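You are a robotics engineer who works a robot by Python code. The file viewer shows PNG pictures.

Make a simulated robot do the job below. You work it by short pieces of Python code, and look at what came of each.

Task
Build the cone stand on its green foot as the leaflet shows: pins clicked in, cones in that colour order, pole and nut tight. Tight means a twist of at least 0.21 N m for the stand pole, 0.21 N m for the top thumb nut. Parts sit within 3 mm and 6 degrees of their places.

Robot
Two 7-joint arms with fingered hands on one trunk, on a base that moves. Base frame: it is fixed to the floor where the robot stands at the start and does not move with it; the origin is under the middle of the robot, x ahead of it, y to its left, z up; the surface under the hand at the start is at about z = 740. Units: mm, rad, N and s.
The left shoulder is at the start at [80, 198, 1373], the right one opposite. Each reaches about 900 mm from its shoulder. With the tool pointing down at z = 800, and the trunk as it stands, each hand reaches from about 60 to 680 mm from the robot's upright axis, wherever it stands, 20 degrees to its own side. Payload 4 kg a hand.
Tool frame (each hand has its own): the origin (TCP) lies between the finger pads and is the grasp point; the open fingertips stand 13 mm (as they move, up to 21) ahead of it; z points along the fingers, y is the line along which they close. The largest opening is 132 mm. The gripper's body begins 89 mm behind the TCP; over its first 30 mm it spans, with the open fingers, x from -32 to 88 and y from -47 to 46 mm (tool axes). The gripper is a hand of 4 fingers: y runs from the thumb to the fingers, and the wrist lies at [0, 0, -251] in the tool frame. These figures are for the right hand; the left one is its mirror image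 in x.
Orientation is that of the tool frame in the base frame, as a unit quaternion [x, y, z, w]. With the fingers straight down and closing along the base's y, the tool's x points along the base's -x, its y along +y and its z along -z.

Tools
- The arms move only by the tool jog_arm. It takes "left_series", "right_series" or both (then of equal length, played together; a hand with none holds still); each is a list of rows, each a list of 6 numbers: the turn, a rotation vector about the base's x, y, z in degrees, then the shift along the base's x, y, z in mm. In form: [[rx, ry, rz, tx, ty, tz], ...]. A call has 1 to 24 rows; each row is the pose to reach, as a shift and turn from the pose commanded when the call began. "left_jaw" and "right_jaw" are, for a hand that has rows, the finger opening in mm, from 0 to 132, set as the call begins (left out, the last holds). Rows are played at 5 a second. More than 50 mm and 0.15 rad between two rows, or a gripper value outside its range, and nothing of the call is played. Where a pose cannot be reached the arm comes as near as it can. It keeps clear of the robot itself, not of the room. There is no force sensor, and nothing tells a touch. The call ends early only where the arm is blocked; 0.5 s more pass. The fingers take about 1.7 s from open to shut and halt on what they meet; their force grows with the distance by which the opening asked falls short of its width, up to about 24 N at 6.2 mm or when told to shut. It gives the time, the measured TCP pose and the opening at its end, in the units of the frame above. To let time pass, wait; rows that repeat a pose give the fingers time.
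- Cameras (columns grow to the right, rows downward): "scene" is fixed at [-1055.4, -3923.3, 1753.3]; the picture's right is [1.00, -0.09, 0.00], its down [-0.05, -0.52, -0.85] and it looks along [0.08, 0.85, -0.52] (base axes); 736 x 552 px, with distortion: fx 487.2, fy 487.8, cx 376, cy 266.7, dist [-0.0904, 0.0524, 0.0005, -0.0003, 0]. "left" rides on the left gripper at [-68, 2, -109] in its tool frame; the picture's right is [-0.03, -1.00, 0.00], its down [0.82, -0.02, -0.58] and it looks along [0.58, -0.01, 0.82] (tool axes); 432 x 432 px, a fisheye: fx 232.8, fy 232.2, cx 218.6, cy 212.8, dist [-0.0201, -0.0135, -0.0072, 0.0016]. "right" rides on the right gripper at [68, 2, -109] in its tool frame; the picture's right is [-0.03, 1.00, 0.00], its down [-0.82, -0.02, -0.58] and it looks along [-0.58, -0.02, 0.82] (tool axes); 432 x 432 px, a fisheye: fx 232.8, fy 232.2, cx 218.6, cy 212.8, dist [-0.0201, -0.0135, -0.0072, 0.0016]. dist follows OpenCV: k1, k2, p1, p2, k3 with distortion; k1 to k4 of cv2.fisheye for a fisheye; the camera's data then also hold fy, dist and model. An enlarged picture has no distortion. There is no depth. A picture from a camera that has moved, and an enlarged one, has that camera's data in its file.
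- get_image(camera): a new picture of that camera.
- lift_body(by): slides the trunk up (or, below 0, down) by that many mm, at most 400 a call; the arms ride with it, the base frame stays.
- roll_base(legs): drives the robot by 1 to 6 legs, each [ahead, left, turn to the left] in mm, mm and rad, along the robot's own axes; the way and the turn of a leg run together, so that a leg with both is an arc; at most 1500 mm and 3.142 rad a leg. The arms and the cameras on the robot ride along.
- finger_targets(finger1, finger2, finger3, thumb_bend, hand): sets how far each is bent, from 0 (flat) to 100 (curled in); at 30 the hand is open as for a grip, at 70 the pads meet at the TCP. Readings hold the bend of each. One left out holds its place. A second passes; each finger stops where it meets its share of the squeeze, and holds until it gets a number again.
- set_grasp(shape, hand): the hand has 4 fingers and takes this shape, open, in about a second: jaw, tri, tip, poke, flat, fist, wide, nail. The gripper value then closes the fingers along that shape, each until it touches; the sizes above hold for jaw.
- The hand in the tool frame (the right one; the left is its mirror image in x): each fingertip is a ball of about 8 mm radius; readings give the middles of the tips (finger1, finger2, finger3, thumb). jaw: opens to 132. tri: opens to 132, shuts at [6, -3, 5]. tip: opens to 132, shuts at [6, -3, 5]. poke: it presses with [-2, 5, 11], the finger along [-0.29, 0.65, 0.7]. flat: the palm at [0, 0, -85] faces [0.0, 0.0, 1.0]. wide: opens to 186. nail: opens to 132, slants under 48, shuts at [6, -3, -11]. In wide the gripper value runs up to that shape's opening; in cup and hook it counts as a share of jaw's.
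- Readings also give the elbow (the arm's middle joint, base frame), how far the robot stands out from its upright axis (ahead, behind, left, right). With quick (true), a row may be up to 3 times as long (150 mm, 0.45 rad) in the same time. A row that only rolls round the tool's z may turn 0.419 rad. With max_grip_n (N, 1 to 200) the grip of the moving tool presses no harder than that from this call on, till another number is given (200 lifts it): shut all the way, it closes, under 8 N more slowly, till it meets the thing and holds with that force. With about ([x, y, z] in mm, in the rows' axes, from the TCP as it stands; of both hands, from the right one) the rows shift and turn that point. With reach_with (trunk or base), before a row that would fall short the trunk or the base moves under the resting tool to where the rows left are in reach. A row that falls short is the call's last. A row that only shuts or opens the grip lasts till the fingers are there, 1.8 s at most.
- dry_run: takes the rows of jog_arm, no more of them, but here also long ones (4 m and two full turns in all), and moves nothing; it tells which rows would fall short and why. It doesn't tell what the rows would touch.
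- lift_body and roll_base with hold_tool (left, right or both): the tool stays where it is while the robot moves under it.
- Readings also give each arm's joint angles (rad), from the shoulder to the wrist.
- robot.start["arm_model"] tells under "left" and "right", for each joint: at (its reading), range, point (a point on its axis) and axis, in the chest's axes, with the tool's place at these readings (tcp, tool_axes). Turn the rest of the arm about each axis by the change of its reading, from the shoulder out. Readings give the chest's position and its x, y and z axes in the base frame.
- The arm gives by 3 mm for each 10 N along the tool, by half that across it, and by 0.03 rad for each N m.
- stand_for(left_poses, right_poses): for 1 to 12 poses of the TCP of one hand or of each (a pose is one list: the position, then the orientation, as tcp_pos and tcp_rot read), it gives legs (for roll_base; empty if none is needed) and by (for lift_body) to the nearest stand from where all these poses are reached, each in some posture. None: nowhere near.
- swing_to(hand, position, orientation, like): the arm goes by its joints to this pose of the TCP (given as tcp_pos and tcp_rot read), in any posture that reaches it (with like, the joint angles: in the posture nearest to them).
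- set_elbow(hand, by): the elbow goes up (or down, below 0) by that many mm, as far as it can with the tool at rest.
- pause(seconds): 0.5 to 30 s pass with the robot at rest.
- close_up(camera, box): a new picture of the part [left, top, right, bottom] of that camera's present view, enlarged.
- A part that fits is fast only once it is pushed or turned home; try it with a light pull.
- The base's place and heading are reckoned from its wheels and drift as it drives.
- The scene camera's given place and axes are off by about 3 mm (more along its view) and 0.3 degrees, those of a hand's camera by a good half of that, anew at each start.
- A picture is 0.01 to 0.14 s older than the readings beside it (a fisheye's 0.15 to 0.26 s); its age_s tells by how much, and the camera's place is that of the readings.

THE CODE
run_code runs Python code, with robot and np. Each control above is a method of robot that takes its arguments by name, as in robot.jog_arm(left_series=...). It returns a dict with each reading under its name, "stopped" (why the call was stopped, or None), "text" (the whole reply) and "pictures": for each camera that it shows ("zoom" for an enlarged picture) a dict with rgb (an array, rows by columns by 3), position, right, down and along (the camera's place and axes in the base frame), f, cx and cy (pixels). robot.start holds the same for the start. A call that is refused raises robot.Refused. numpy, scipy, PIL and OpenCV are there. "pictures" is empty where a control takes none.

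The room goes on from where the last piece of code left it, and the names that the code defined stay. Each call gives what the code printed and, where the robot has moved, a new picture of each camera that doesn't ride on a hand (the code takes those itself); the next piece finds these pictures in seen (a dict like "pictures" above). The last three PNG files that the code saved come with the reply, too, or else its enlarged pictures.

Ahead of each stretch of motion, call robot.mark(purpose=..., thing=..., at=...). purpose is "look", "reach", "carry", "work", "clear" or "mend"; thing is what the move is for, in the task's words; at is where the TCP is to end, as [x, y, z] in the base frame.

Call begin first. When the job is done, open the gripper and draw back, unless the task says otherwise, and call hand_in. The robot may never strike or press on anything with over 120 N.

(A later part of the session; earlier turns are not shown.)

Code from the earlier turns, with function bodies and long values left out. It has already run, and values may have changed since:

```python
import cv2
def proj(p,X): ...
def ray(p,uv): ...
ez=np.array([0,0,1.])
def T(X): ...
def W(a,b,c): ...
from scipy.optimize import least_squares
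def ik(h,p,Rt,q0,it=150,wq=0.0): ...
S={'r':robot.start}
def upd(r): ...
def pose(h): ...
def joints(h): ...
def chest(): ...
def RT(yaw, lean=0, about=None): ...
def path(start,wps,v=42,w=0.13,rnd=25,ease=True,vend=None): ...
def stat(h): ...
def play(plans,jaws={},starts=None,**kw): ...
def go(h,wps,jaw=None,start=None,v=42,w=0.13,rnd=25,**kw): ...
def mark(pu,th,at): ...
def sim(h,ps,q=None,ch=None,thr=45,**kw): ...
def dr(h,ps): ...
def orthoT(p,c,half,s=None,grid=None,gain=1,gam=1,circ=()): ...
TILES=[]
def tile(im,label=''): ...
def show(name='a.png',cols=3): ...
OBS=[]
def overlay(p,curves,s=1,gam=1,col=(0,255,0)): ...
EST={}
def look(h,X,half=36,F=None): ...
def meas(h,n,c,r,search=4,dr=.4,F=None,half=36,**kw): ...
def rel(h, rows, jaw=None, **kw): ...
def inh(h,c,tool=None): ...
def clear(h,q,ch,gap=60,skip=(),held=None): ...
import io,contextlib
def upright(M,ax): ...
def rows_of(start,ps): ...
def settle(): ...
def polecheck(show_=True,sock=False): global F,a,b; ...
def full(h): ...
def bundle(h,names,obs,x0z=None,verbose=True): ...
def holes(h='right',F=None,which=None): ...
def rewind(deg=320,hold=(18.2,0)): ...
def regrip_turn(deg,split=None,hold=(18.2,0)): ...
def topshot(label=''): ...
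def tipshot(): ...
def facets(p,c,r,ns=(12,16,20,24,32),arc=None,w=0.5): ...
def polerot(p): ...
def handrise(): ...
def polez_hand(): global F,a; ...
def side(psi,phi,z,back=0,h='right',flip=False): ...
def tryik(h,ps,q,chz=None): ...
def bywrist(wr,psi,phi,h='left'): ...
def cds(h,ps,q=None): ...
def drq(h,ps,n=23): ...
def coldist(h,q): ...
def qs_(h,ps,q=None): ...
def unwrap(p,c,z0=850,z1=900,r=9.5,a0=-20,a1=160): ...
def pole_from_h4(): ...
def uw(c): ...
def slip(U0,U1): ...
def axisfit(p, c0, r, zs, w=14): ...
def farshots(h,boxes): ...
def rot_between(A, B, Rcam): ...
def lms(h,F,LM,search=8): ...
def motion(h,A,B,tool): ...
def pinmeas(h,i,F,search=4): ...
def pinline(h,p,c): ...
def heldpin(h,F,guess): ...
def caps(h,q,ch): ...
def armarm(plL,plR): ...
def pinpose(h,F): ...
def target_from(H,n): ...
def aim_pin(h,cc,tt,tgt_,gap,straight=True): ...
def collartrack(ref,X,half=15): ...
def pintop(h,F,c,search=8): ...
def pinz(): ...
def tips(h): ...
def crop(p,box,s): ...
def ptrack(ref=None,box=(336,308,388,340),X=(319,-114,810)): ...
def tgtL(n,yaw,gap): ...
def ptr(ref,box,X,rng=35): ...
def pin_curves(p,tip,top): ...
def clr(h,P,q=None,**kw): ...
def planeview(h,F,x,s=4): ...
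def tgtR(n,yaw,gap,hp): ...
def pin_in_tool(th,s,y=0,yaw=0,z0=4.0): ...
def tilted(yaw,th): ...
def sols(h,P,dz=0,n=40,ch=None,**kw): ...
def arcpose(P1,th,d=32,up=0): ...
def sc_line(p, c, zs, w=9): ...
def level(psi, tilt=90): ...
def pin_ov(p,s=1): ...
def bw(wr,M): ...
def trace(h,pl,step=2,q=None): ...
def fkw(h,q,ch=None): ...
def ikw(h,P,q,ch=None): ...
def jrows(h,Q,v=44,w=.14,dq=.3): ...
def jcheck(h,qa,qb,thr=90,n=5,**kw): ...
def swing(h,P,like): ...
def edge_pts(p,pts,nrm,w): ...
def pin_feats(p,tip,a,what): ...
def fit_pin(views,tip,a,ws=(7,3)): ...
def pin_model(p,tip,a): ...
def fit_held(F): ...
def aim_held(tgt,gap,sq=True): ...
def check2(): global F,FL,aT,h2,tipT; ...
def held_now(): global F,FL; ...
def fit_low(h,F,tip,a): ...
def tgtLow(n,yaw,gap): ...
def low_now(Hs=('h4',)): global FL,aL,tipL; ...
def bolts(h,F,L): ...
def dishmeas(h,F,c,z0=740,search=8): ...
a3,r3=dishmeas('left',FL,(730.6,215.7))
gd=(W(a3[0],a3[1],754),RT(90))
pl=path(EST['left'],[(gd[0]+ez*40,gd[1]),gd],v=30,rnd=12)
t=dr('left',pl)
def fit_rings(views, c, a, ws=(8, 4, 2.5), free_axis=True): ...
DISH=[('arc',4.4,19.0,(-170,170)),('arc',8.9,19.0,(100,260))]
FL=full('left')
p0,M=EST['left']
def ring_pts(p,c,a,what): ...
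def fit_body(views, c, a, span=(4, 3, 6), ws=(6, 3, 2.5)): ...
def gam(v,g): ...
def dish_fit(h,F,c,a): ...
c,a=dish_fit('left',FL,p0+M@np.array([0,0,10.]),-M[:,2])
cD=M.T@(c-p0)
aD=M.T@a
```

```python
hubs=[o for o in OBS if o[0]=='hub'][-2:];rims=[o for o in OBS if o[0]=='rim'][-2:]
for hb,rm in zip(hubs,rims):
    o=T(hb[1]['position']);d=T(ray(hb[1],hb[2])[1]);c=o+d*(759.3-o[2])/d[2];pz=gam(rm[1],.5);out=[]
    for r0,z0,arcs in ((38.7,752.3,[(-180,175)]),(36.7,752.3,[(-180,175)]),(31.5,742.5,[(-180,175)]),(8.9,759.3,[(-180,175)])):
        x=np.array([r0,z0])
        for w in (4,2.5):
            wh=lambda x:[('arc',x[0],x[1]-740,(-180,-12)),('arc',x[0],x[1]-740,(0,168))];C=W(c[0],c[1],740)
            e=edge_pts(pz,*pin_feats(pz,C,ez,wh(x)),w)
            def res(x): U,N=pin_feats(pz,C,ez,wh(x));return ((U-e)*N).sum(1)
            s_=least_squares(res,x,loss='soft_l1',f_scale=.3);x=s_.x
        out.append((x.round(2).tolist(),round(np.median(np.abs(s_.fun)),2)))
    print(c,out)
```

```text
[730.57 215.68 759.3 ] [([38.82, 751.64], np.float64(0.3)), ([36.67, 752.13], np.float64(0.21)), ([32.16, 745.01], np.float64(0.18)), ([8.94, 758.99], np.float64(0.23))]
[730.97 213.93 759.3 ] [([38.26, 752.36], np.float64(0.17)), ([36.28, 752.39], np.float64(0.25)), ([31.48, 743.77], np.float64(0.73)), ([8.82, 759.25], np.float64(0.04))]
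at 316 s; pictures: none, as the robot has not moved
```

```python
def dish_fit(h,F,c,a):
    va=gam(look(h,c+a*18,26,F=F),.5);vb=gam(look(h,c+a*11,90,F=F),.5)
    return fit_body([(va,[('arc',4.46,18.0,(-170,170)),('arc',9.0,18.0,(-80,80)),('arc',9.0,18.0,(130,230))]),(vb,[('arc',39,11,(-45,45)),('arc',36.9,11,(-45,45)),('arc',39,11,(140,220)),('arc',36.9,11,(140,220)),('arc',36.9,11,(80,100)),('arc',36.9,11,(-100,-80))])],c,a)
c,a=dish_fit('left',FL,p0+M@np.array([0,0,7.]),-M[:,2]);cD=M.T@(c-p0);aD=M.T@a;print(cD,aD,np.degrees(T(a)));show('e.png')
PT={'h1':(318.5,-114.5),'h2':(319.1,-24),'h4':(318.3,106),'h5':(318.6,196.5)};ZT=880
def over(n,yaw,c_,a_,gap,xy=None):
    M=upright(RT(yaw),-a_);xy=PT[n] if xy is None else xy;return W(xy[0],xy[1],ZT+gap)-M@c_,M
sL=EST['left'];eL=over('h5',90,cD,aD,50);eL=(eL[0]+W(45,0,0),eL[1])
wps=[(W(728,216,860),None),(W(712,216,1000),None),(W(635,215,1052),None),(W(505,205,1052),None),eL]
plL=path(sL,wps,rnd=25,v=44);hd=((-40,-40,-12),(40,40,9));sim('left',plL,gap=58,held=hd);trace('left',plL,3);dr('left',plL);
```

```text
fit rms 1.092827909702554 sd [0.05 0.1  0.09 0.23 0.34]
[ 0.56 -0.72  6.58] [-0.05 -0.01 -1.  ] [-0.85 -2.68 57.23]
left 17 rows; ik err 19.0 q [-0.19 -1.07  0.9   2.11  1.06 -2.53  1.22] {'leaflet': (19, 'fing', 10), 'wall': (23, 'fing', 0), 'black': (37, 'held', 2), 'pin5s': (43, 'fing', 16)}
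0 [730. 215. 790.] [-0.05  0.44  0.43  0.52  0.51 -1.67  0.55] 0 219 [ 436.  229. 1131.]
3 [722. 216. 913.] [-0.05  0.22  0.86  0.64  0.74 -2.14  0.78] 0 187 [ 415.  230. 1152.]
6 [ 682.  216. 1019.] [-0.05  0.    1.33  0.62  1.02 -2.54  1.07] 0 155 [ 385.  230. 1191.]
9 [ 570.  210. 1052.] [-0.08 -0.59  1.66  1.02  1.3  -2.86  1.38] 12 90 [ 284.  233. 1175.]
12 [ 460.  202. 1015.] [-0.13 -1.1   1.59  1.56  1.3  -2.84  1.42] 0 91 [ 176.  243. 1156.]
15 [374. 197. 944.] [-0.18 -1.08  0.97  2.06  1.1  -2.58  1.25] 0 96 [  86.  262. 1113.]
16 [364. 196. 937.] [-0.19 -1.07  0.9   2.11  1.06 -2.53  1.22] 0 99 [  76.  265. 1112.]
left hand would fall short: row 10, 11, 12, 13 (row 10: joint 3, 6 at its end (1 is at the shoulder); short by 26.0 mm and 0.0 rad; another posture of the arm reaches the last pose; with reach_with the robot looks for a place from which the rows are in reach)
at 316 s; pictures: scene, e.png
```

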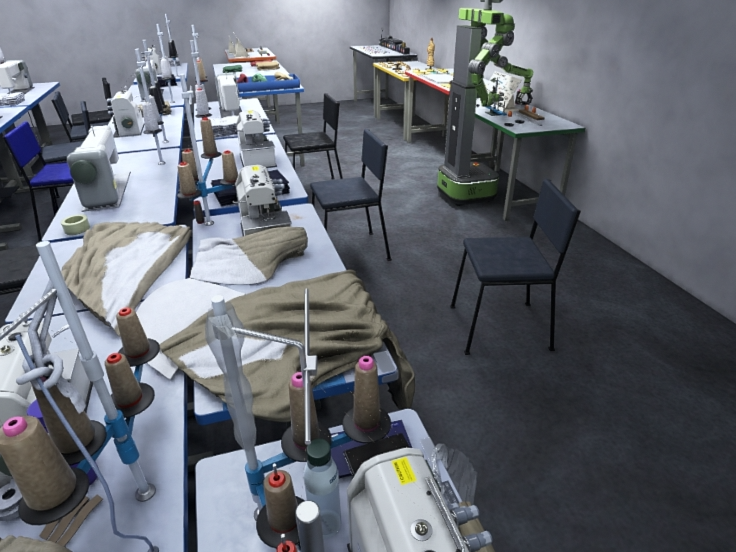

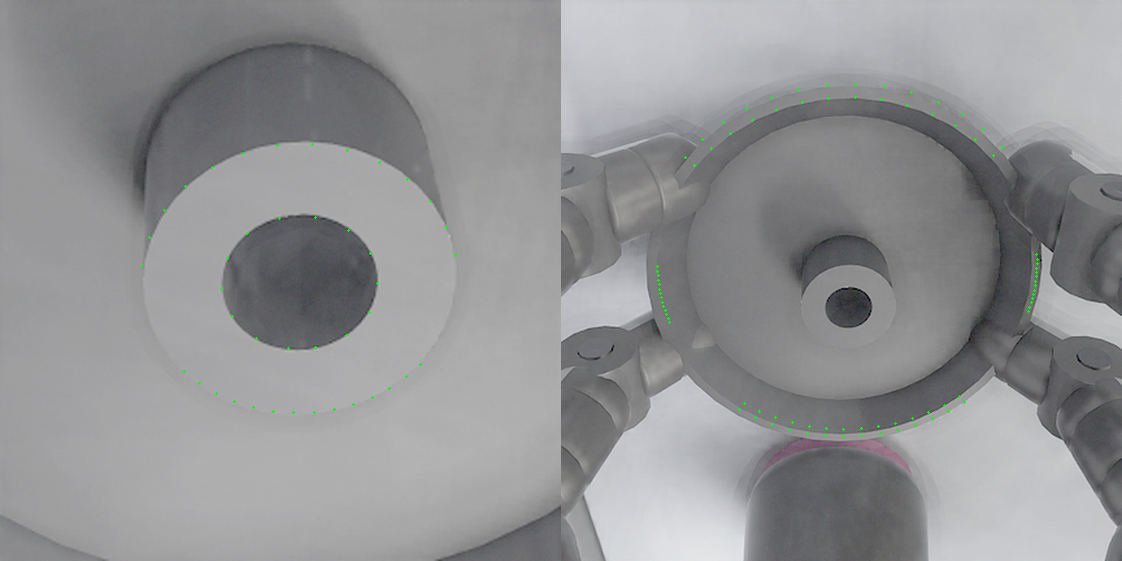

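```python
DV=lambda va,vb:[(va,[('arc',4.46,18.0,(-170,170)),('arc',9.0,18.0,(-80,80)),('arc',9.0,18.0,(130,230))]),(vb,[('arc',39,11,(-45,45)),('arc',36.9,11,(-45,45)),('arc',39,11,(140,220)),('arc',36.9,11,(140,220)),('arc',39,11,(85,100)),('arc',39,11,(-100,-85))])]
def multi(views,c,a,piv,tilts=(-6,-3,0,3,6)):
    b=io.StringIO();n0=len(TILES);res=[]
    u=np.array(views[0][0]['right']);u=u-(u@a)*a;u/=np.linalg.norm(u);v=np.cross(a,u)
    for i in tilts:
        for j in tilts[1:-1]:
            a2=a+np.radians(i)*v+np.radians(j)*u;a2/=np.linalg.norm(a2);b=io.StringIO()
            with contextlib.redirect_stdout(b): cc,aa=fit_pin(views,c+piv*a-piv*a2,a2,(4,3,2.5))
            res.append((float(b.getvalue().split()[2]),cc,aa));del TILES[n0:]
    res.sort(key=lambda r:r[0]);return fit_pin(views,res[0][1],res[0][2],(2.5,))
def dish_fit(h,F,c,a):
    va=gam(look(h,c+a*18,26,F=F),.5);vb=gam(look(h,c+a*11,90,F=F),.5);n0=len(TILES)
    with contextlib.redirect_stdout(io.StringIO()): c,a2=fit_body(DV(va,vb)[:1],c,a)
    del TILES[n0:];c=c+18*a2-18*a
    return multi(DV(va,vb),c,a,18)
c,a=dish_fit('left',FL,p0+M@np.array([0,0,7.]),-M[:,2]);cD=M.T@(c-p0);aD=M.T@a;print(cD,aD,np.degrees(T(a)));show('e.png')
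```

```text
fit rms 0.2419838737595586 sd [0.02 0.04 0.04 0.1  0.1 ]
[ 1.87 -0.09  7.41] [-0.09 -0.05 -0.99] [-2.91 -5.07 57.  ]
at 316 s; pictures: e.png
```

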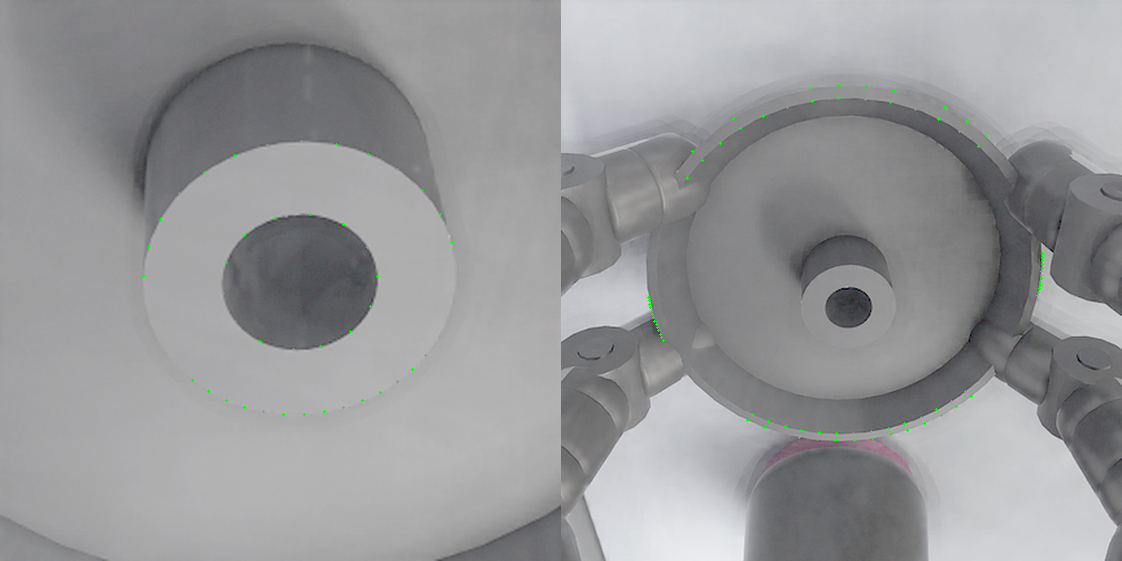

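```python
upd(robot.lift_body(by=50));stat('left')
def safe(h,pl,gap,lim=5,held=None,skip=(),allow=()):
    q=joints(h);ch=chest();worst={};cd=1e9
    for i,(a_,b_) in enumerate(pl):
        q,e,pts=ik(h,ch[1].T@(a_-ch[0]),ch[1].T@b_,q);cd=min(cd,coldist(h,q))
        for n,(d,k) in clear(h,q,ch,gap=gap,held=held,skip=skip).items():
            if n not in worst or d<worst[n][0]: worst[n]=(round(float(d)),k,i)
    print(h,len(pl),'rows; col',round(cd),'q',q.round(2),{n:v for n,v in worst.items() if v[0]<35});t=dr(h,pl)
    return t.startswith('every') and cd>=74 and all(v[0]>=lim for n,v in worst.items() if n not in allow)
sL=pose('left');eL=over('h5',90,cD,aD,22);eL=(eL[0]+W(62,0,0),eL[1])
wps=[(W(724,216,900),None),(W(708,216,1005),None),(W(635,215,1050),None),(W(505,208,1052),None),eL]
plL=path(sL,wps,rnd=25,v=44)
if safe('left',plL,58,held=hd):
    play({'left':plL},starts={'left':sL});tips('left')
    FL=full('left');p0,M=EST['left'];c,a=dish_fit('left',FL,p0+M@cD,M@aD);cD=M.T@(c-p0);aD=M.T@a;print(cD,aD,np.degrees(T(a)));TILES.clear()
    tile(FL);t5=pintop('left',FL,(318.6,196.5,878),5);c5=meas('left','col',(318.6,196.5,792),11.8,F=FL,search=4,half=24,dr=.2);show('e.png')
```

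```text
left T [732.11 214.35 818.8 ] yaw 89.97 z [  0.07  -0.09 -57.3 ] gap 56.9 q [-0.05  0.52  0.3   0.5   0.47 -1.58  0.51] chest [ 136.42   40.47 1414.2 ] t 317.6 None
left 16 rows; col 84 q [-0.11 -1.1   1.02  1.74  0.82 -2.1   0.84] {'leaflet': (31, 'fing', 7), 'wall': (24, 'fing', 0), 'pin5s': (26, 'fing', 15)}
every row is in reach
left T [381.9  195.77 907.4 ] yaw 89.90 z [ -2.99  -5.44 -56.96] gap 55.9 q [-0.11 -0.95  0.82  1.87  0.89 -2.23  0.92] chest [ 132.38   40.78 1409.7 ] t 321.7 None
left tips [[-17.7, 32.3, 4.4], [18.2, 33.9, 5.1], [18.1, -34.3, 4.0], [-19.2, -37.0, 4.6]]
fit rms 0.2136298487845627 sd [0.02 0.03 0.04 0.1  0.1 ]
[1.89 0.03 7.31] [-0.08 -0.05 -1.  ] [ 0.18  0.57 57.29]
top 313.48 192.51 z878.0 r4.00
col 318.58 195.12 z792.0 r11.75
at 322 s; pictures: scene, e.png
```

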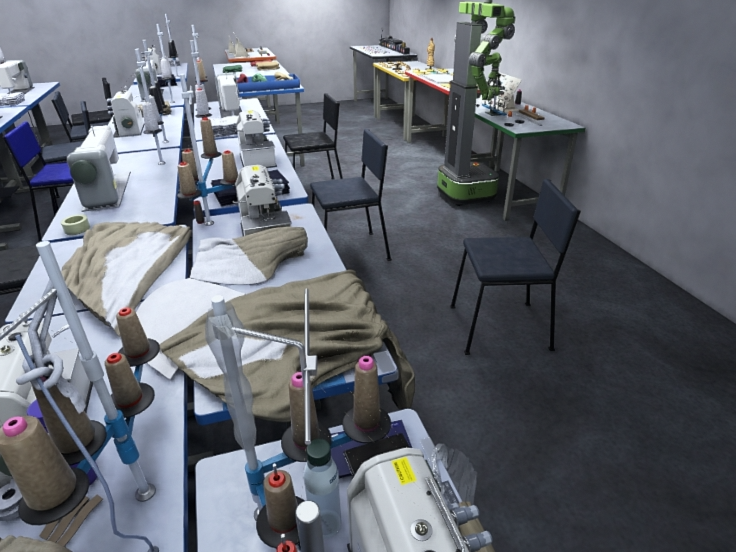

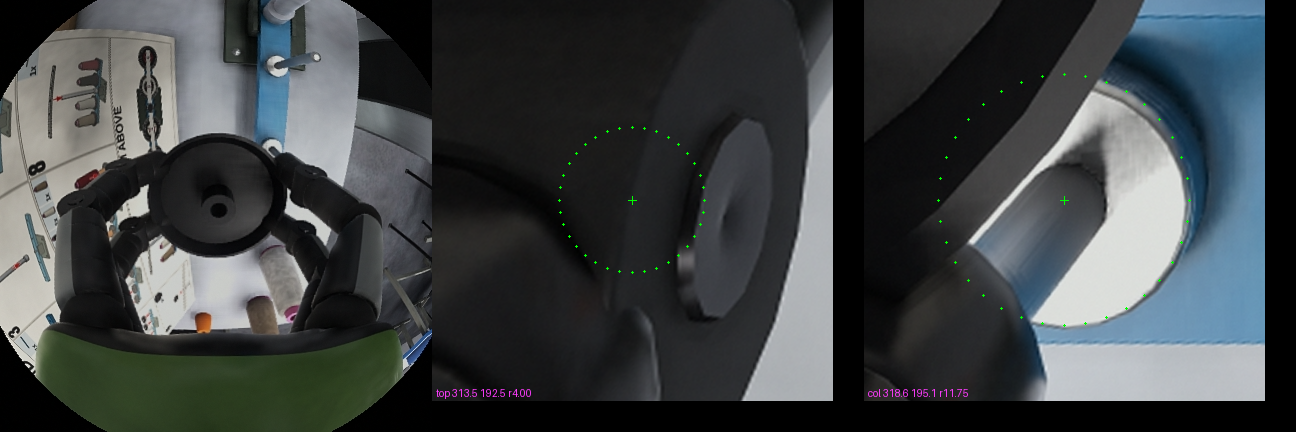

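```python
F=full('right');p5=look('scene',W(330,170,860),15);tile(crop(p5,(200,150,540,400),2));print('pin5',sc_line(p5,(318.6,196.5),np.arange(798,876,8.)));print('pin4',sc_line(p5,(318.3,106),np.arange(798,876,8.)))
pz=look('right',W(320,190,870),30,F=F);tile(overlay(pz,[proj(pz,np.array([W(318.6,196.5,z) for z in np.arange(792,881,8)]))],s=1.3,gam=.7));
t4=pintop('left',FL,(318.3,106,878),5);c4=meas('left','col',(318.3,106,792),11.8,F=FL,search=4,half=24,dr=.2);show('e.png',2)
```

```text
pin5 [-2.49 -2.21 -2.51 -2.95 -2.23 -0.8   1.06  1.91  2.76  3.32]
pin4 [-2.47 -1.76 -0.92  1.48 -2.35 -2.08 -2.65 -3.08 -1.25 -0.13]
top 318.27 105.88 z878.0 r4.00
col 318.68 105.13 z792.0 r11.61
at 322 s; pictures: e.png
```

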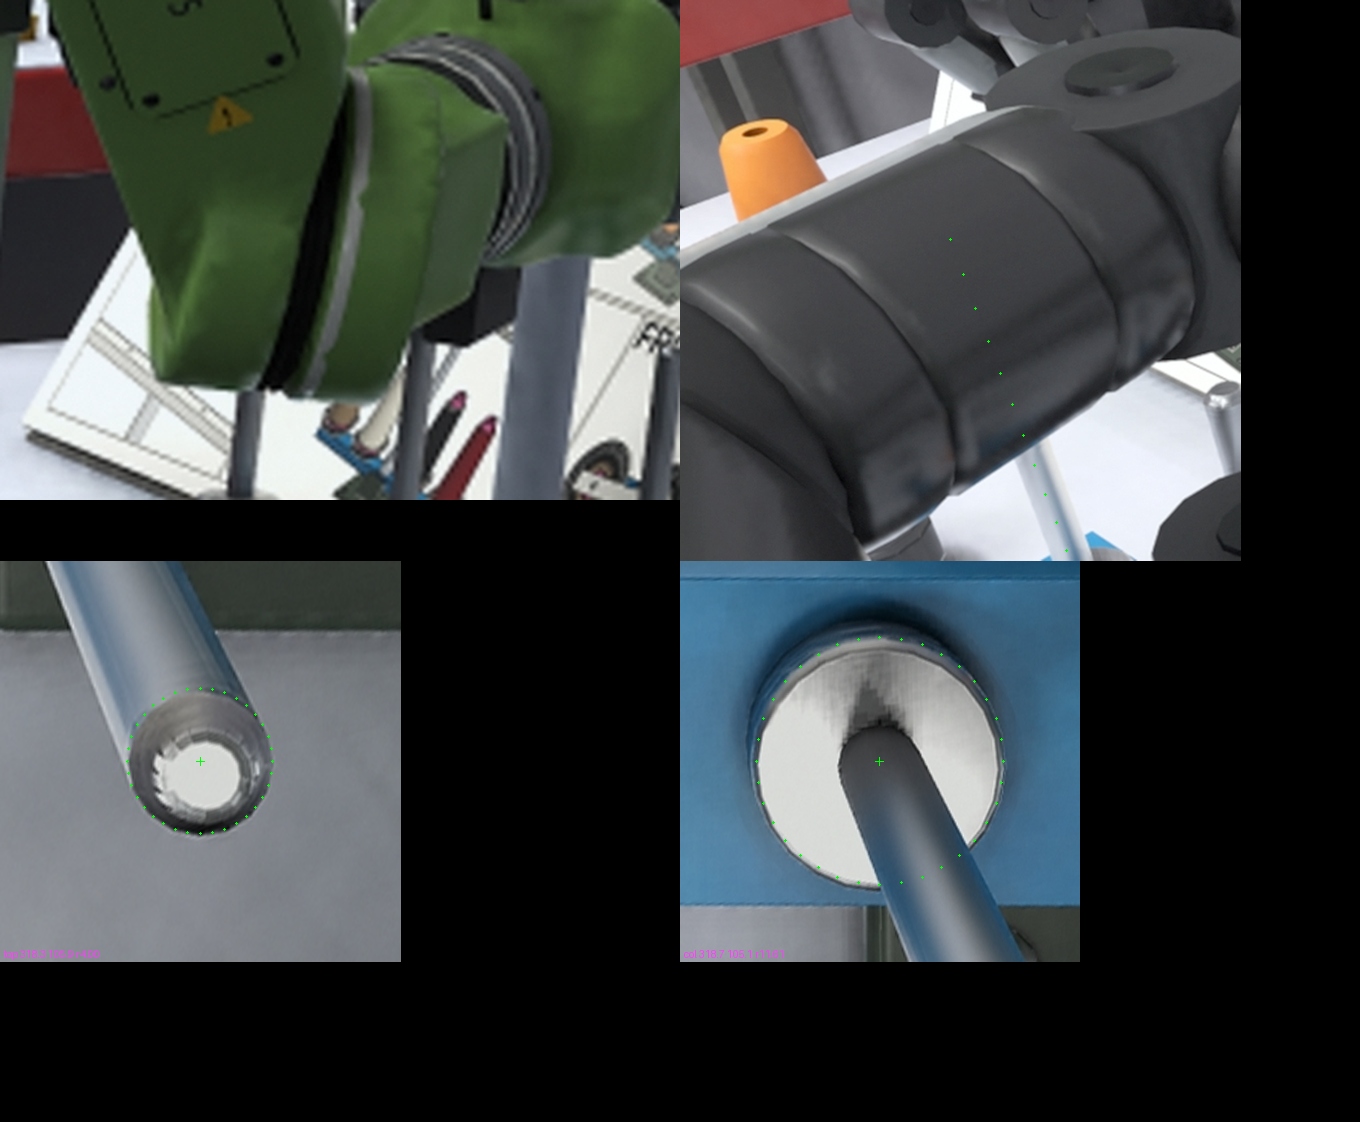

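```python
rel45=np.array([0.1,89.9,0])
P=over('h5',90,cD,aD,6,xy=(t4+rel45)[:2])
go('left',[(P[0]+ez*8+W(12,0,0),P[1]),P],start=EST['left'],v=26,rnd=10)
def held_dish(h):
    global cD,aD
    Fh=full(h);p0,M=EST[h];c,a=dish_fit(h,Fh,p0+M@cD,M@aD);cD=M.T@(c-p0);aD=M.T@a;print('dish',T(c),'lean',np.degrees(T(a))[:2],'in hand',cD,aD);return Fh,T(c)
FL,cw=held_dish('left');TILES.clear();t4=pintop('left',FL,(318.3,106,878),4);print('dish - pin',cw-(t4+rel45));tile(FL);show('e.png')
```

```text
left T [317.02 195.49 896.2 ] yaw 90.51 z [ -2.4   -4.87 -57.04] gap 55.9 q [-0.19 -0.96  0.45  2.2   0.82 -2.12  0.93] chest [ 133.95   41.35 1408.3 ] t 323.7 None
fit rms 0.239456044525523 sd [0.02 0.03 0.04 0.1  0.1 ]
dish [315.66 196.31 889.56] lean [-0.09  0.14] in hand [2.05 0.05 7.22] [-0.08 -0.05 -1.  ]
top 317.24 105.96 z878.0 r4.00
dish - pin [-1.68  0.46 11.56]
at 324 s; pictures: scene, e.png
```

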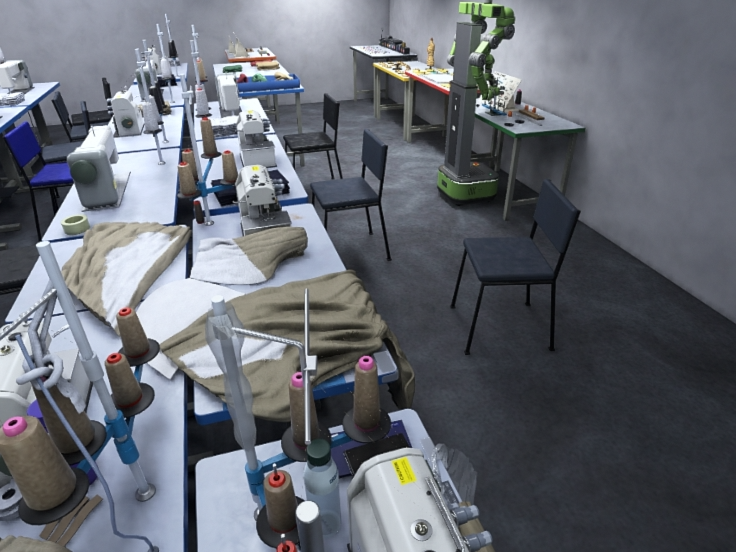

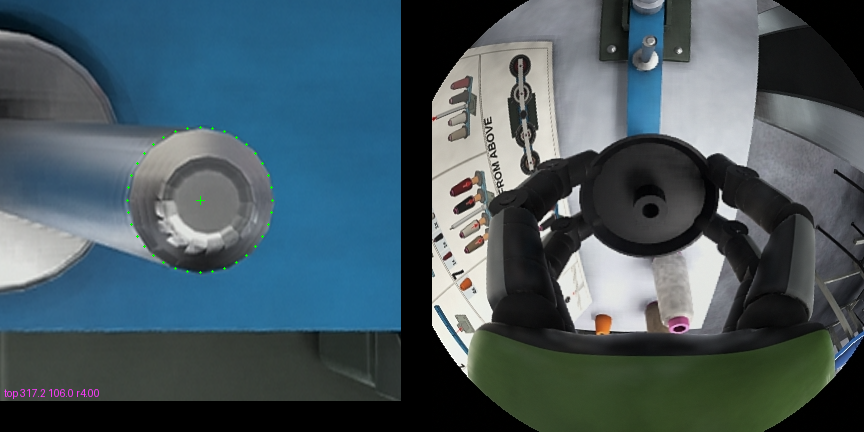

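```python
rel('left',[[1.5,-.4,-4],[1.7,-.45,-8],[1.7,-.45,-12],[1.7,-.45,-16]]);tips('left')
FL,cw=held_dish('left');show('e.png')
```

```text
left T [318.86 194.15 883.  ] yaw 90.51 z [ -2.4   -4.87 -57.04] gap 55.9 q [-0.19 -0.94  0.42  2.16  0.79 -2.06  0.9 ] chest [ 133.71   41.19 1408.3 ] t 325.2 None
left tips [[-18.0, 32.8, 3.9], [19.0, 33.6, 3.8], [18.1, -34.3, 4.0], [-18.1, -36.7, 4.2]]
fit rms 0.1946355688418937 sd [0.02 0.03 0.04 0.1  0.1 ]
dish [318.02 196.16 875.51] lean [-0.17  0.13] in hand [2.04 0.06 7.15] [-0.08 -0.05 -1.  ]
at 326 s; pictures: scene, e.png
```

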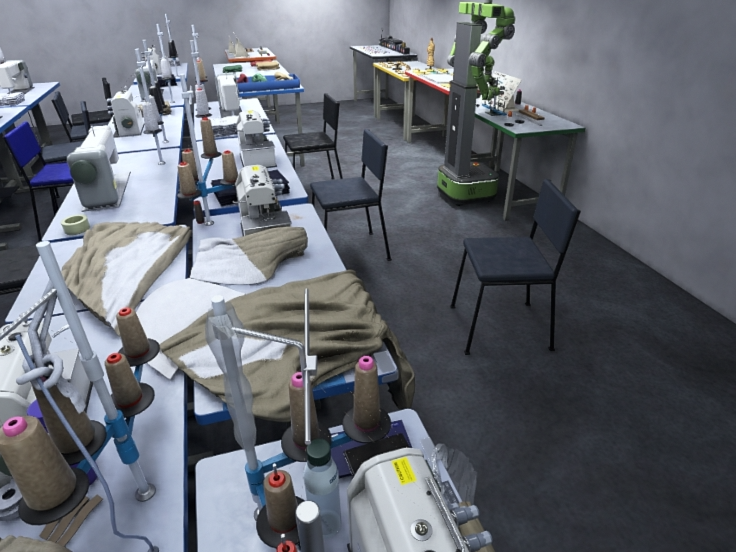

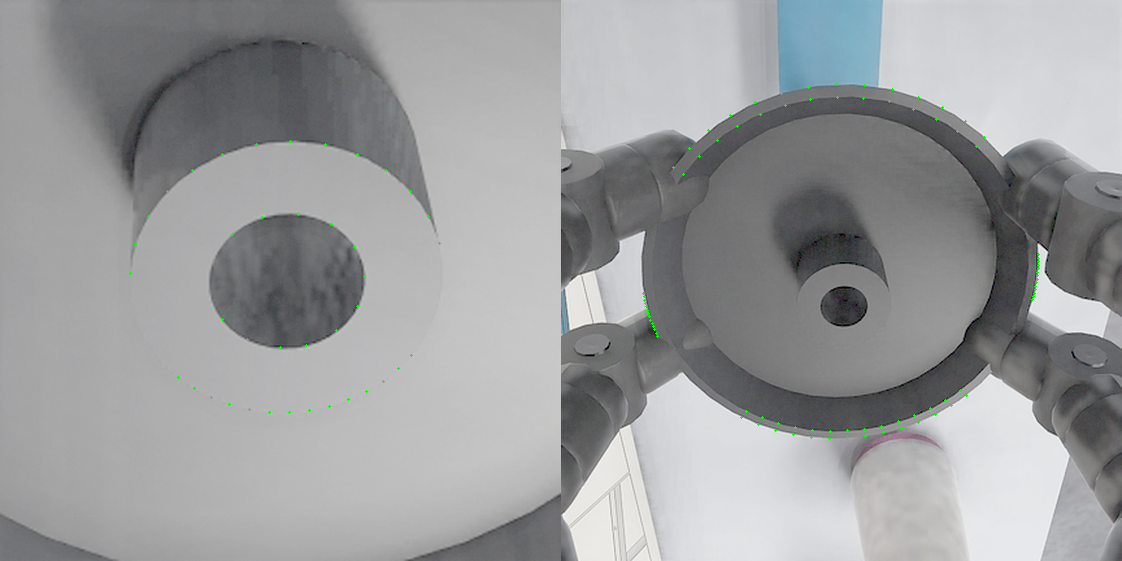

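```python
rel('left',[[0,0,-8],[0,0,-18],[0,0,-28]]);tips('left')
FL,cw=held_dish('left');TILES.pop()
if abs(cD[2]-7.2)<1.5:
    dz=796-cw[2];n=4
    rel('left',[[0,0,dz*f] for f in (.25,.55,.82,1)]);tips('left')
    FL=full('left');tile(FL);tile(look('scene',W(318,170,820),15))
show('e.png',2)
```

```text
left T [318.92 194.85 851.5 ] yaw 90.42 z [ -2.55  -4.69 -57.05] gap 55.9 q [-0.2  -0.9   0.36  2.1   0.72 -1.94  0.83] chest [ 133.91   41.15 1408.3 ] t 326.7 None
left tips [[-18.0, 32.8, 3.9], [19.0, 33.6, 3.8], [18.1, -34.3, 4.0], [-18.1, -36.7, 4.2]]
fit rms 0.2265354638708528 sd [0.02 0.03 0.05 0.1  0.1 ]
dish [317.96 195.96 844.47] lean [-0.19  0.01] in hand [2.1  0.06 7.17] [-0.08 -0.05 -1.  ]
left T [320.37 194.01 804.  ] yaw 90.42 z [ -2.64  -4.76 -57.04] gap 56.5 q [-0.19 -0.81  0.29  1.97  0.64 -1.77  0.73] chest [ 131.51   41.9  1408.3 ] t 328.6 None
left tips [[-18.0, 32.8, 3.9], [19.0, 33.6, 3.8], [18.1, -36.2, 3.8], [-18.1, -36.7, 4.2]]
at 329 s; pictures: scene, e.png
```

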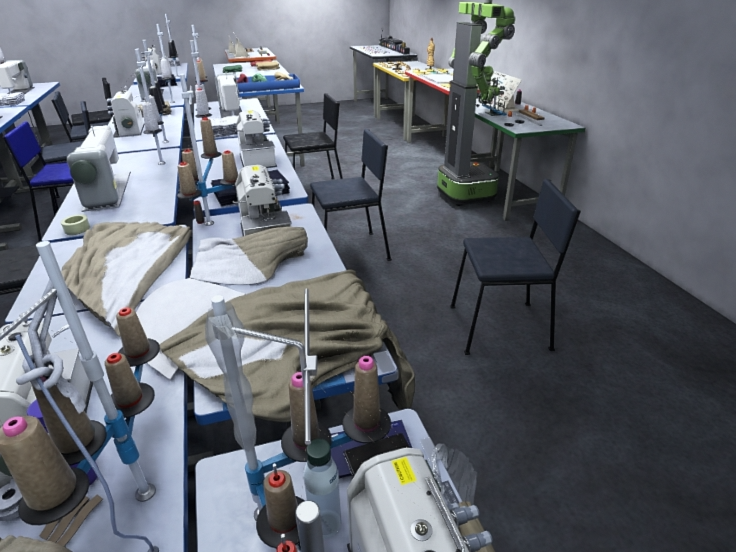

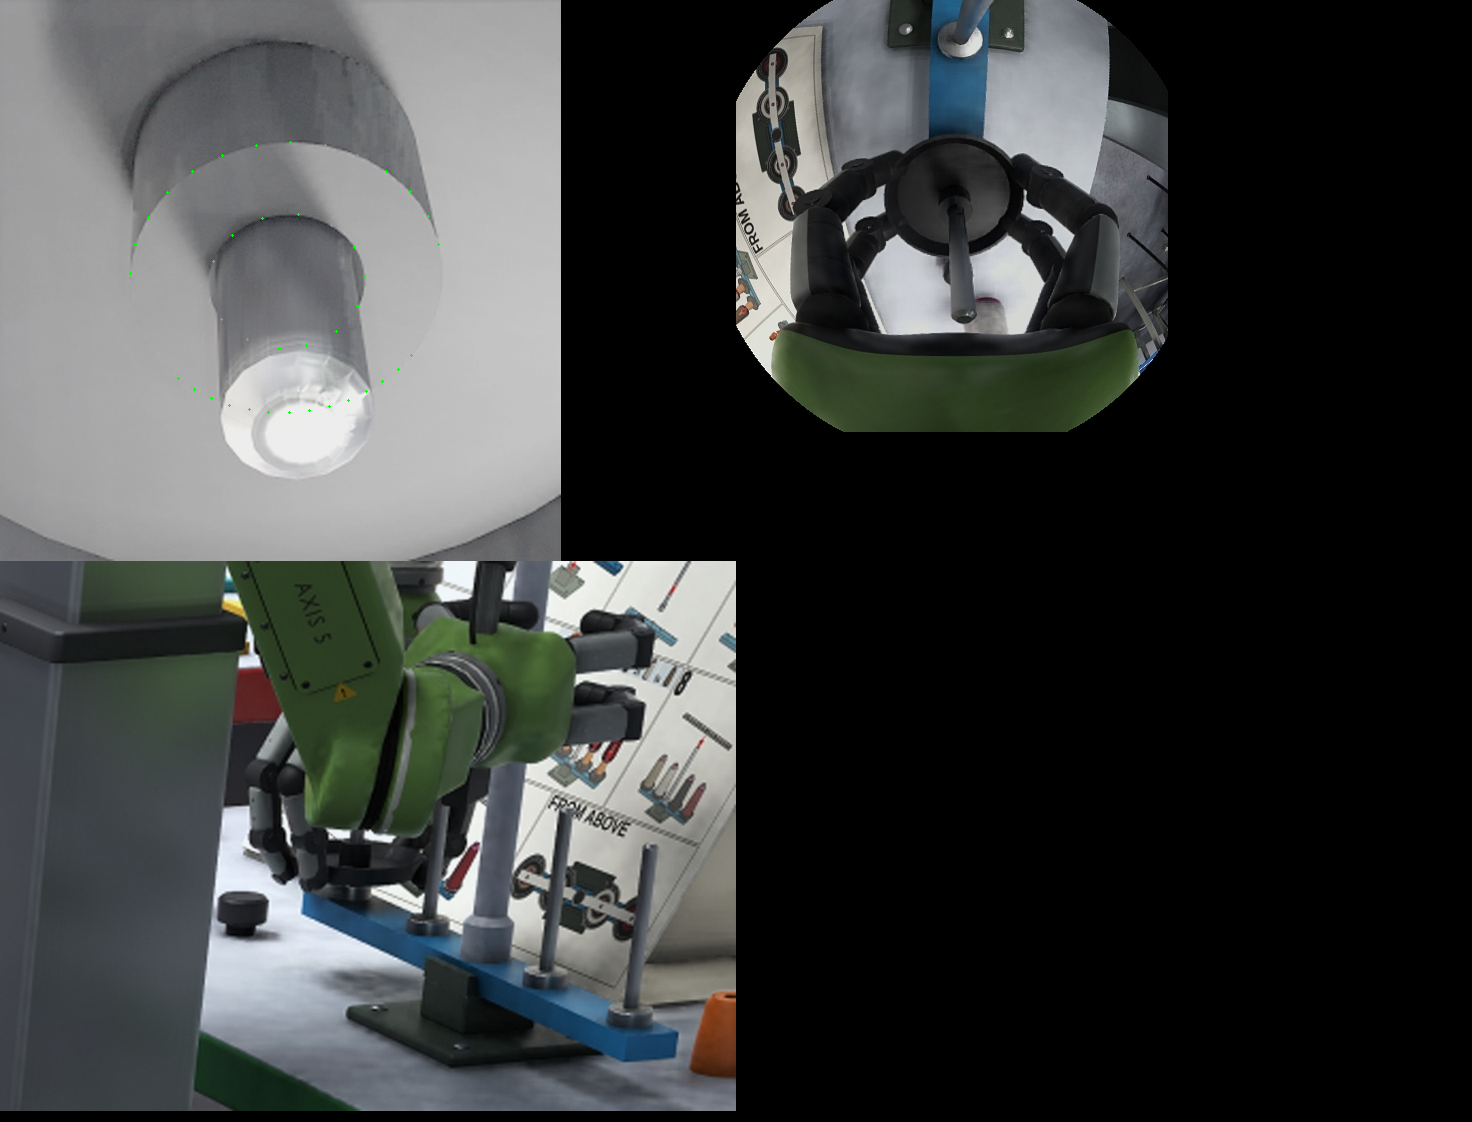

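```python
mark('clear','dish',W(325,196,905))
rel('left',[[0,0,0]],jaw=88,max_grip_n=200);tips('left')
sL=pose('left')
wps=[(W(321,196,900),RT(88)),(W(400,200,965),RT(70)),(W(515,212,1060),RT(45)),(W(620,240,1058),RT(25)),(W(690,360,1040),RT(0)),(W(716,452,945),RT(-20))]
plL=path(sL,wps,rnd=22,v=46,w=.14)
ch=chest();print({k:(round(v[0]),v[1]) for k,v in clear('right',joints('right'),(ch[0]-ez*75,ch[1]),gap=24).items() if v[0]<40})
if safe('left',plL,88,lim=8):
    mark('reach','dish',W(720,455,753))
    play({'left':plL},starts={'left':sL})
    upd(robot.lift_body(by=1335-T(chest()[0])[2]));stat('left');stat('right')
    FL=full('left');tile(FL);pz=look('left',W(720,455,750),60,F=FL);tile(orthoT(pz,(720,455,751),55,grid=10,gam=.5));show('e.png')
```

```text
left T [320.52 195.1  803.8 ] yaw 90.51 z [ -2.4   -4.87 -57.04] gap 85.2 q [-0.19 -0.81  0.29  1.97  0.64 -1.77  0.73] chest [ 134.16   41.81 1409.2 ] t 330.7 None
left tips [[-18.5, 51.0, 5.0], [17.2, 52.7, 4.8], [18.7, -52.3, 4.9], [-19.0, -52.0, 4.2]]
{'pin1s': (19, 'fing'), 'pin2s': (25, 'fing')}
left 18 rows; col 84 q [ 0.4   0.68  0.02  1.07  0.78 -2.2  -1.54] {'leaflet': (33, 'fing', 7), 'pin5s': (30, 'fing', 0)}
every row is in reach
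left T [716.13 450.52 945.  ] yaw -20.30 z [  0.22  -0.07 -57.3 ] gap 85.3 q [ 0.4   0.48  0.48  0.73  0.71 -2.09 -1.61] chest [ 135.08   41.81 1409.5 ] t 334.9 None
left T [716.87 451.07 871.  ] yaw -20.30 z [  0.36   0.01 -57.3 ] gap 85.3 q [ 0.4   0.48  0.47  0.74  0.71 -2.09 -1.61] chest [ 136.38   42.12 1336.9 ] t 336.4 None
right T [288.92 -47.75 892.8 ] yaw -115.64 z [45.05 35.36  1.76] gap 23.2 q [-0.37 -1.09 -0.03  1.75 -0.67  1.17  1.47] chest [ 136.38   42.12 1336.9 ] t 336.4 None
at 337 s; pictures: scene, e.png
```

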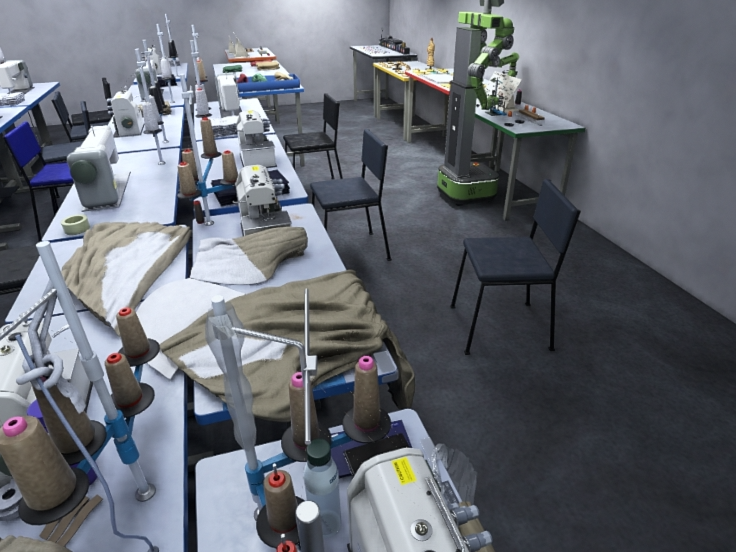

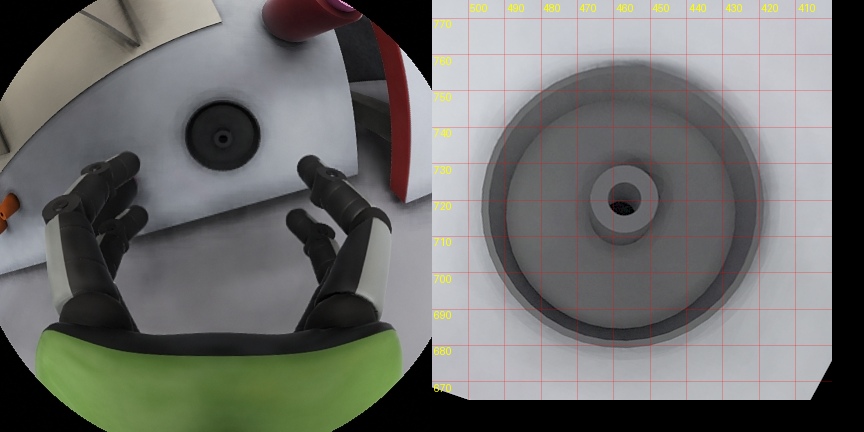

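```python
def dishmeas(h,F,c,z0=740,search=8):
    a=meas(h,'hub',(c[0],c[1],z0+18.2),4.45,F=F,search=search,dr=.2,half=24,gam=.5);return a
def clr_now(h,thr=40,**kw): print({k:(round(v[0]),v[1]) for k,v in clear(h,joints(h),chest(),**kw).items() if v[0]<thr})
a4=dishmeas('left',FL,(718.3,457.5));TILES.clear()
gd=(W(a4[0],a4[1],754),RT(-20))
pl=path(EST['left'],[(gd[0]+ez*40,gd[1]),gd],v=30,rnd=12)
if safe('left',pl,88,lim=10):
    play({'left':pl},starts={'left':EST['left']});tips('left');clr_now('left',gap=88)
    FL=full('left');a=dishmeas('left',FL,a4);print(inh('left',a),T(EST['left'][0]));tile(look('scene',W(600,400,1020),15));show('e.png',2)
```

```text
hub 718.32 457.78 z758.2 r4.45
left 6 rows; col 236 q [ 0.41  0.83 -0.01  0.44  0.43 -1.49 -1.9 ] {'leaflet': (24, 'fore', 5)}
every row is in reach
left T [719.56 455.68 755.9 ] yaw -19.73 z [  0.1    0.33 -57.3 ] gap 85.3 q [ 0.4   0.78  0.04  0.47  0.44 -1.52 -1.87] chest [ 136.5   42.2 1336.9] t 339.3 None
left tips [[-17.6, 52.7, 4.6], [17.2, 52.7, 4.8], [18.7, -52.3, 4.9], [-19.0, -52.0, 4.2]]
{'leaflet': (23, 'fore'), 'wall': (38, 'wrist')}
hub 718.48 457.24 z758.2 r4.48
[ 0.92 -0.05 -2.37] [717.6  457.52 755.83]
at 340 s; pictures: scene, e.png
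```

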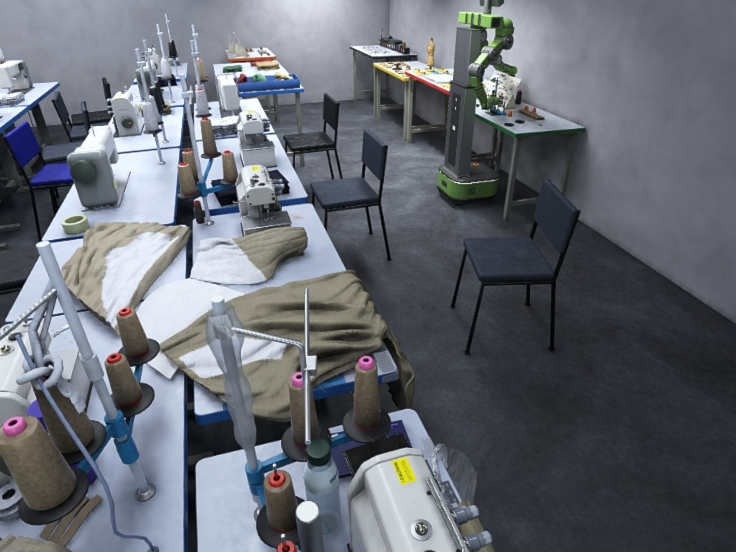

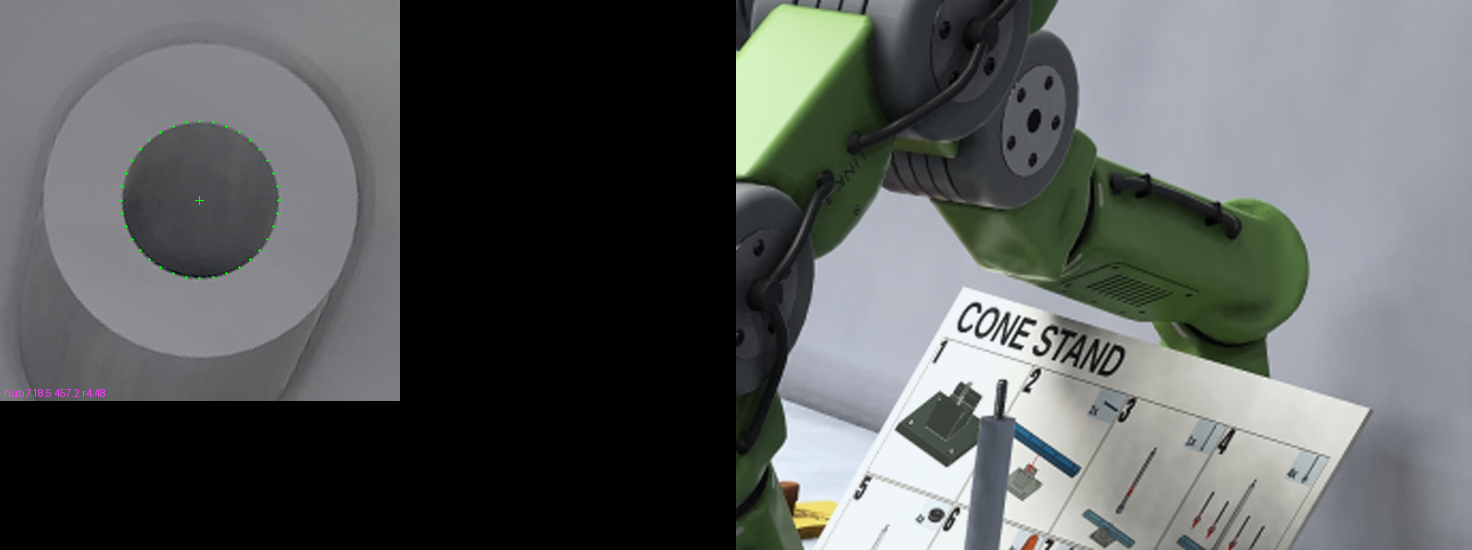

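```python
rel('left',[[0.6,-0.2,-1.3]])
rel('left',[[0,0,0]],jaw=0,max_grip_n=7);tips('left')
if S['r']['left_finger_gap']>72: rel('left',[[0,0,0]],jaw=0);tips('left')
mark('carry','dish',W(318.3,106,805))
rel('left',[[0,0,6],[0,0,16]]);tips('left')
cD=np.array([0,0,11.]);aD=np.array([0,0,-1.]);FL,cw=held_dish('left');show('e.png')
```

```text
left T [717.12 456.65 754.2 ] yaw -19.73 z [  0.1    0.33 -57.3 ] gap 85.3 q [ 0.4   0.79  0.03  0.46  0.44 -1.51 -1.88] chest [ 136.7    42.15 1336.8 ] t 340.4 None
left T [717.92 455.65 754.1 ] yaw -19.73 z [  0.06   0.22 -57.3 ] gap 43.0 q [ 0.4   0.79  0.02  0.46  0.43 -1.51 -1.88] chest [ 136.77   42.45 1336.8 ] t 342.3 None
left tips [[-17.9, 22.6, 3.0], [17.5, 23.6, 2.9], [18.7, -24.1, 2.6], [-18.7, -27.9, 3.7]]
left T [717.87 454.53 769.4 ] yaw -19.73 z [  0.1    0.33 -57.3 ] gap 22.1 q [ 0.4   0.7   0.12  0.53  0.48 -1.61 -1.84] chest [ 136.38   42.12 1336.8 ] t 343.2 None
left tips [[-17.8, 8.5, 1.4], [17.9, 9.3, 1.3], [18.0, -13.1, 1.9], [-18.4, -16.9, 2.9]]
fit rms 0.7775649989108337 sd [0.06 0.03 0.07 0.16 0.15]
dish [718.03 454.27 759.59] lean [-4.12  5.02] in hand [1.09 1.82 9.17] [-0.1  -0.06 -0.99]
at 344 s; pictures: scene, e.png
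```

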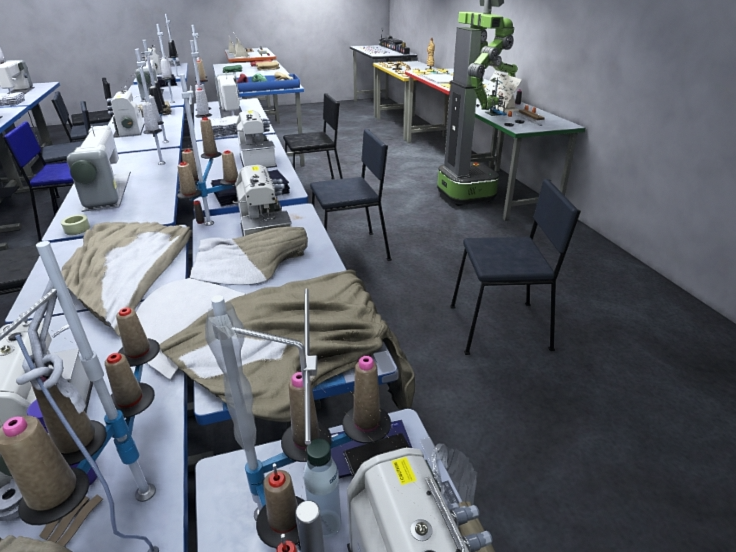

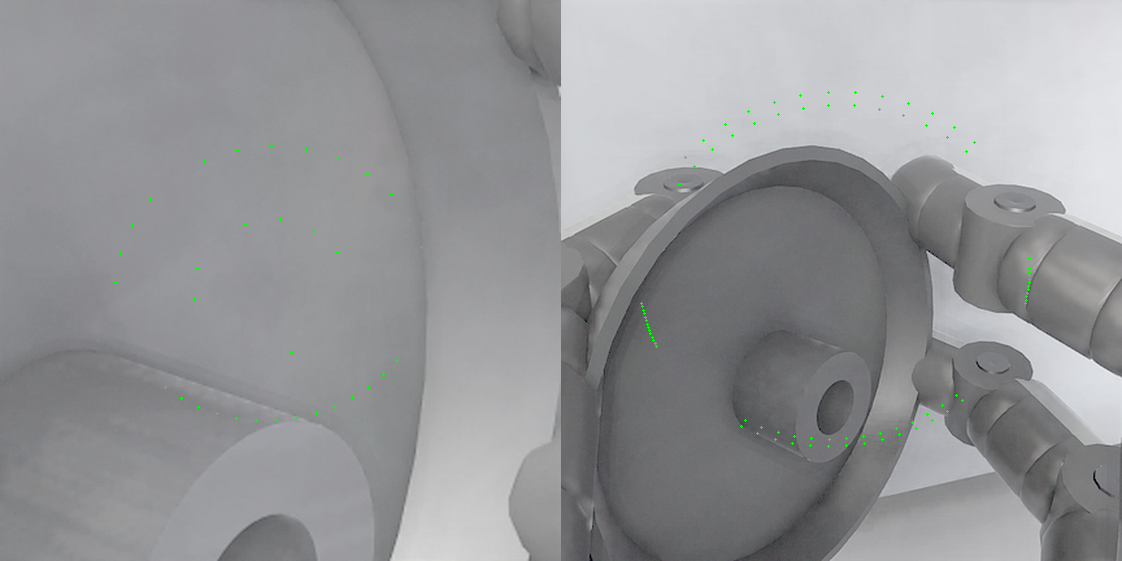

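```python
mark('mend','dish',W(718,456,754))
rel('left',[[0,0,-8],[0,0,-15]],jaw=30,max_grip_n=200);tips('left')
rel('left',[[0,0,0]],jaw=55);rel('left',[[0,0,0]],jaw=96);tips('left')
FL=full('left');tile(FL);pz=look('left',W(720,455,750),110,F=FL);tile(orthoT(pz,(720,455,751),60,grid=10,gam=.5));show('e.png')
```

```text
left T [718.46 455.32 753.  ] yaw -19.85 z [ -0.05   0.25 -57.3 ] gap 26.5 q [ 0.4   0.79  0.03  0.45  0.43 -1.51 -1.88] chest [ 136.74   42.35 1336.8 ] t 344.5 None
left tips [[-18.6, 11.9, 2.6], [18.1, 12.1, 2.4], [17.9, -16.8, 2.4], [-19.2, -18.8, 3.2]]
left T [718.17 456.31 754.6 ] yaw -19.85 z [ -0.05   0.25 -57.3 ] gap 56.0 q [ 0.4   0.79  0.03  0.46  0.44 -1.51 -1.88] chest [ 136.41   42.22 1336.9 ] t 345.8 None
left T [718.13 454.78 753.  ] yaw -19.85 z [ -0.05   0.25 -57.3 ] gap 97.8 q [ 0.4   0.79  0.03  0.46  0.44 -1.51 -1.88] chest [ 136.48   42.1  1336.8 ] t 347.4 None
left tips [[-18.1, 56.7, 5.6], [18.2, 57.2, 4.6], [18.0, -56.8, 5.1], [-18.1, -54.6, 5.0]]
at 348 s; pictures: scene, e.png
```

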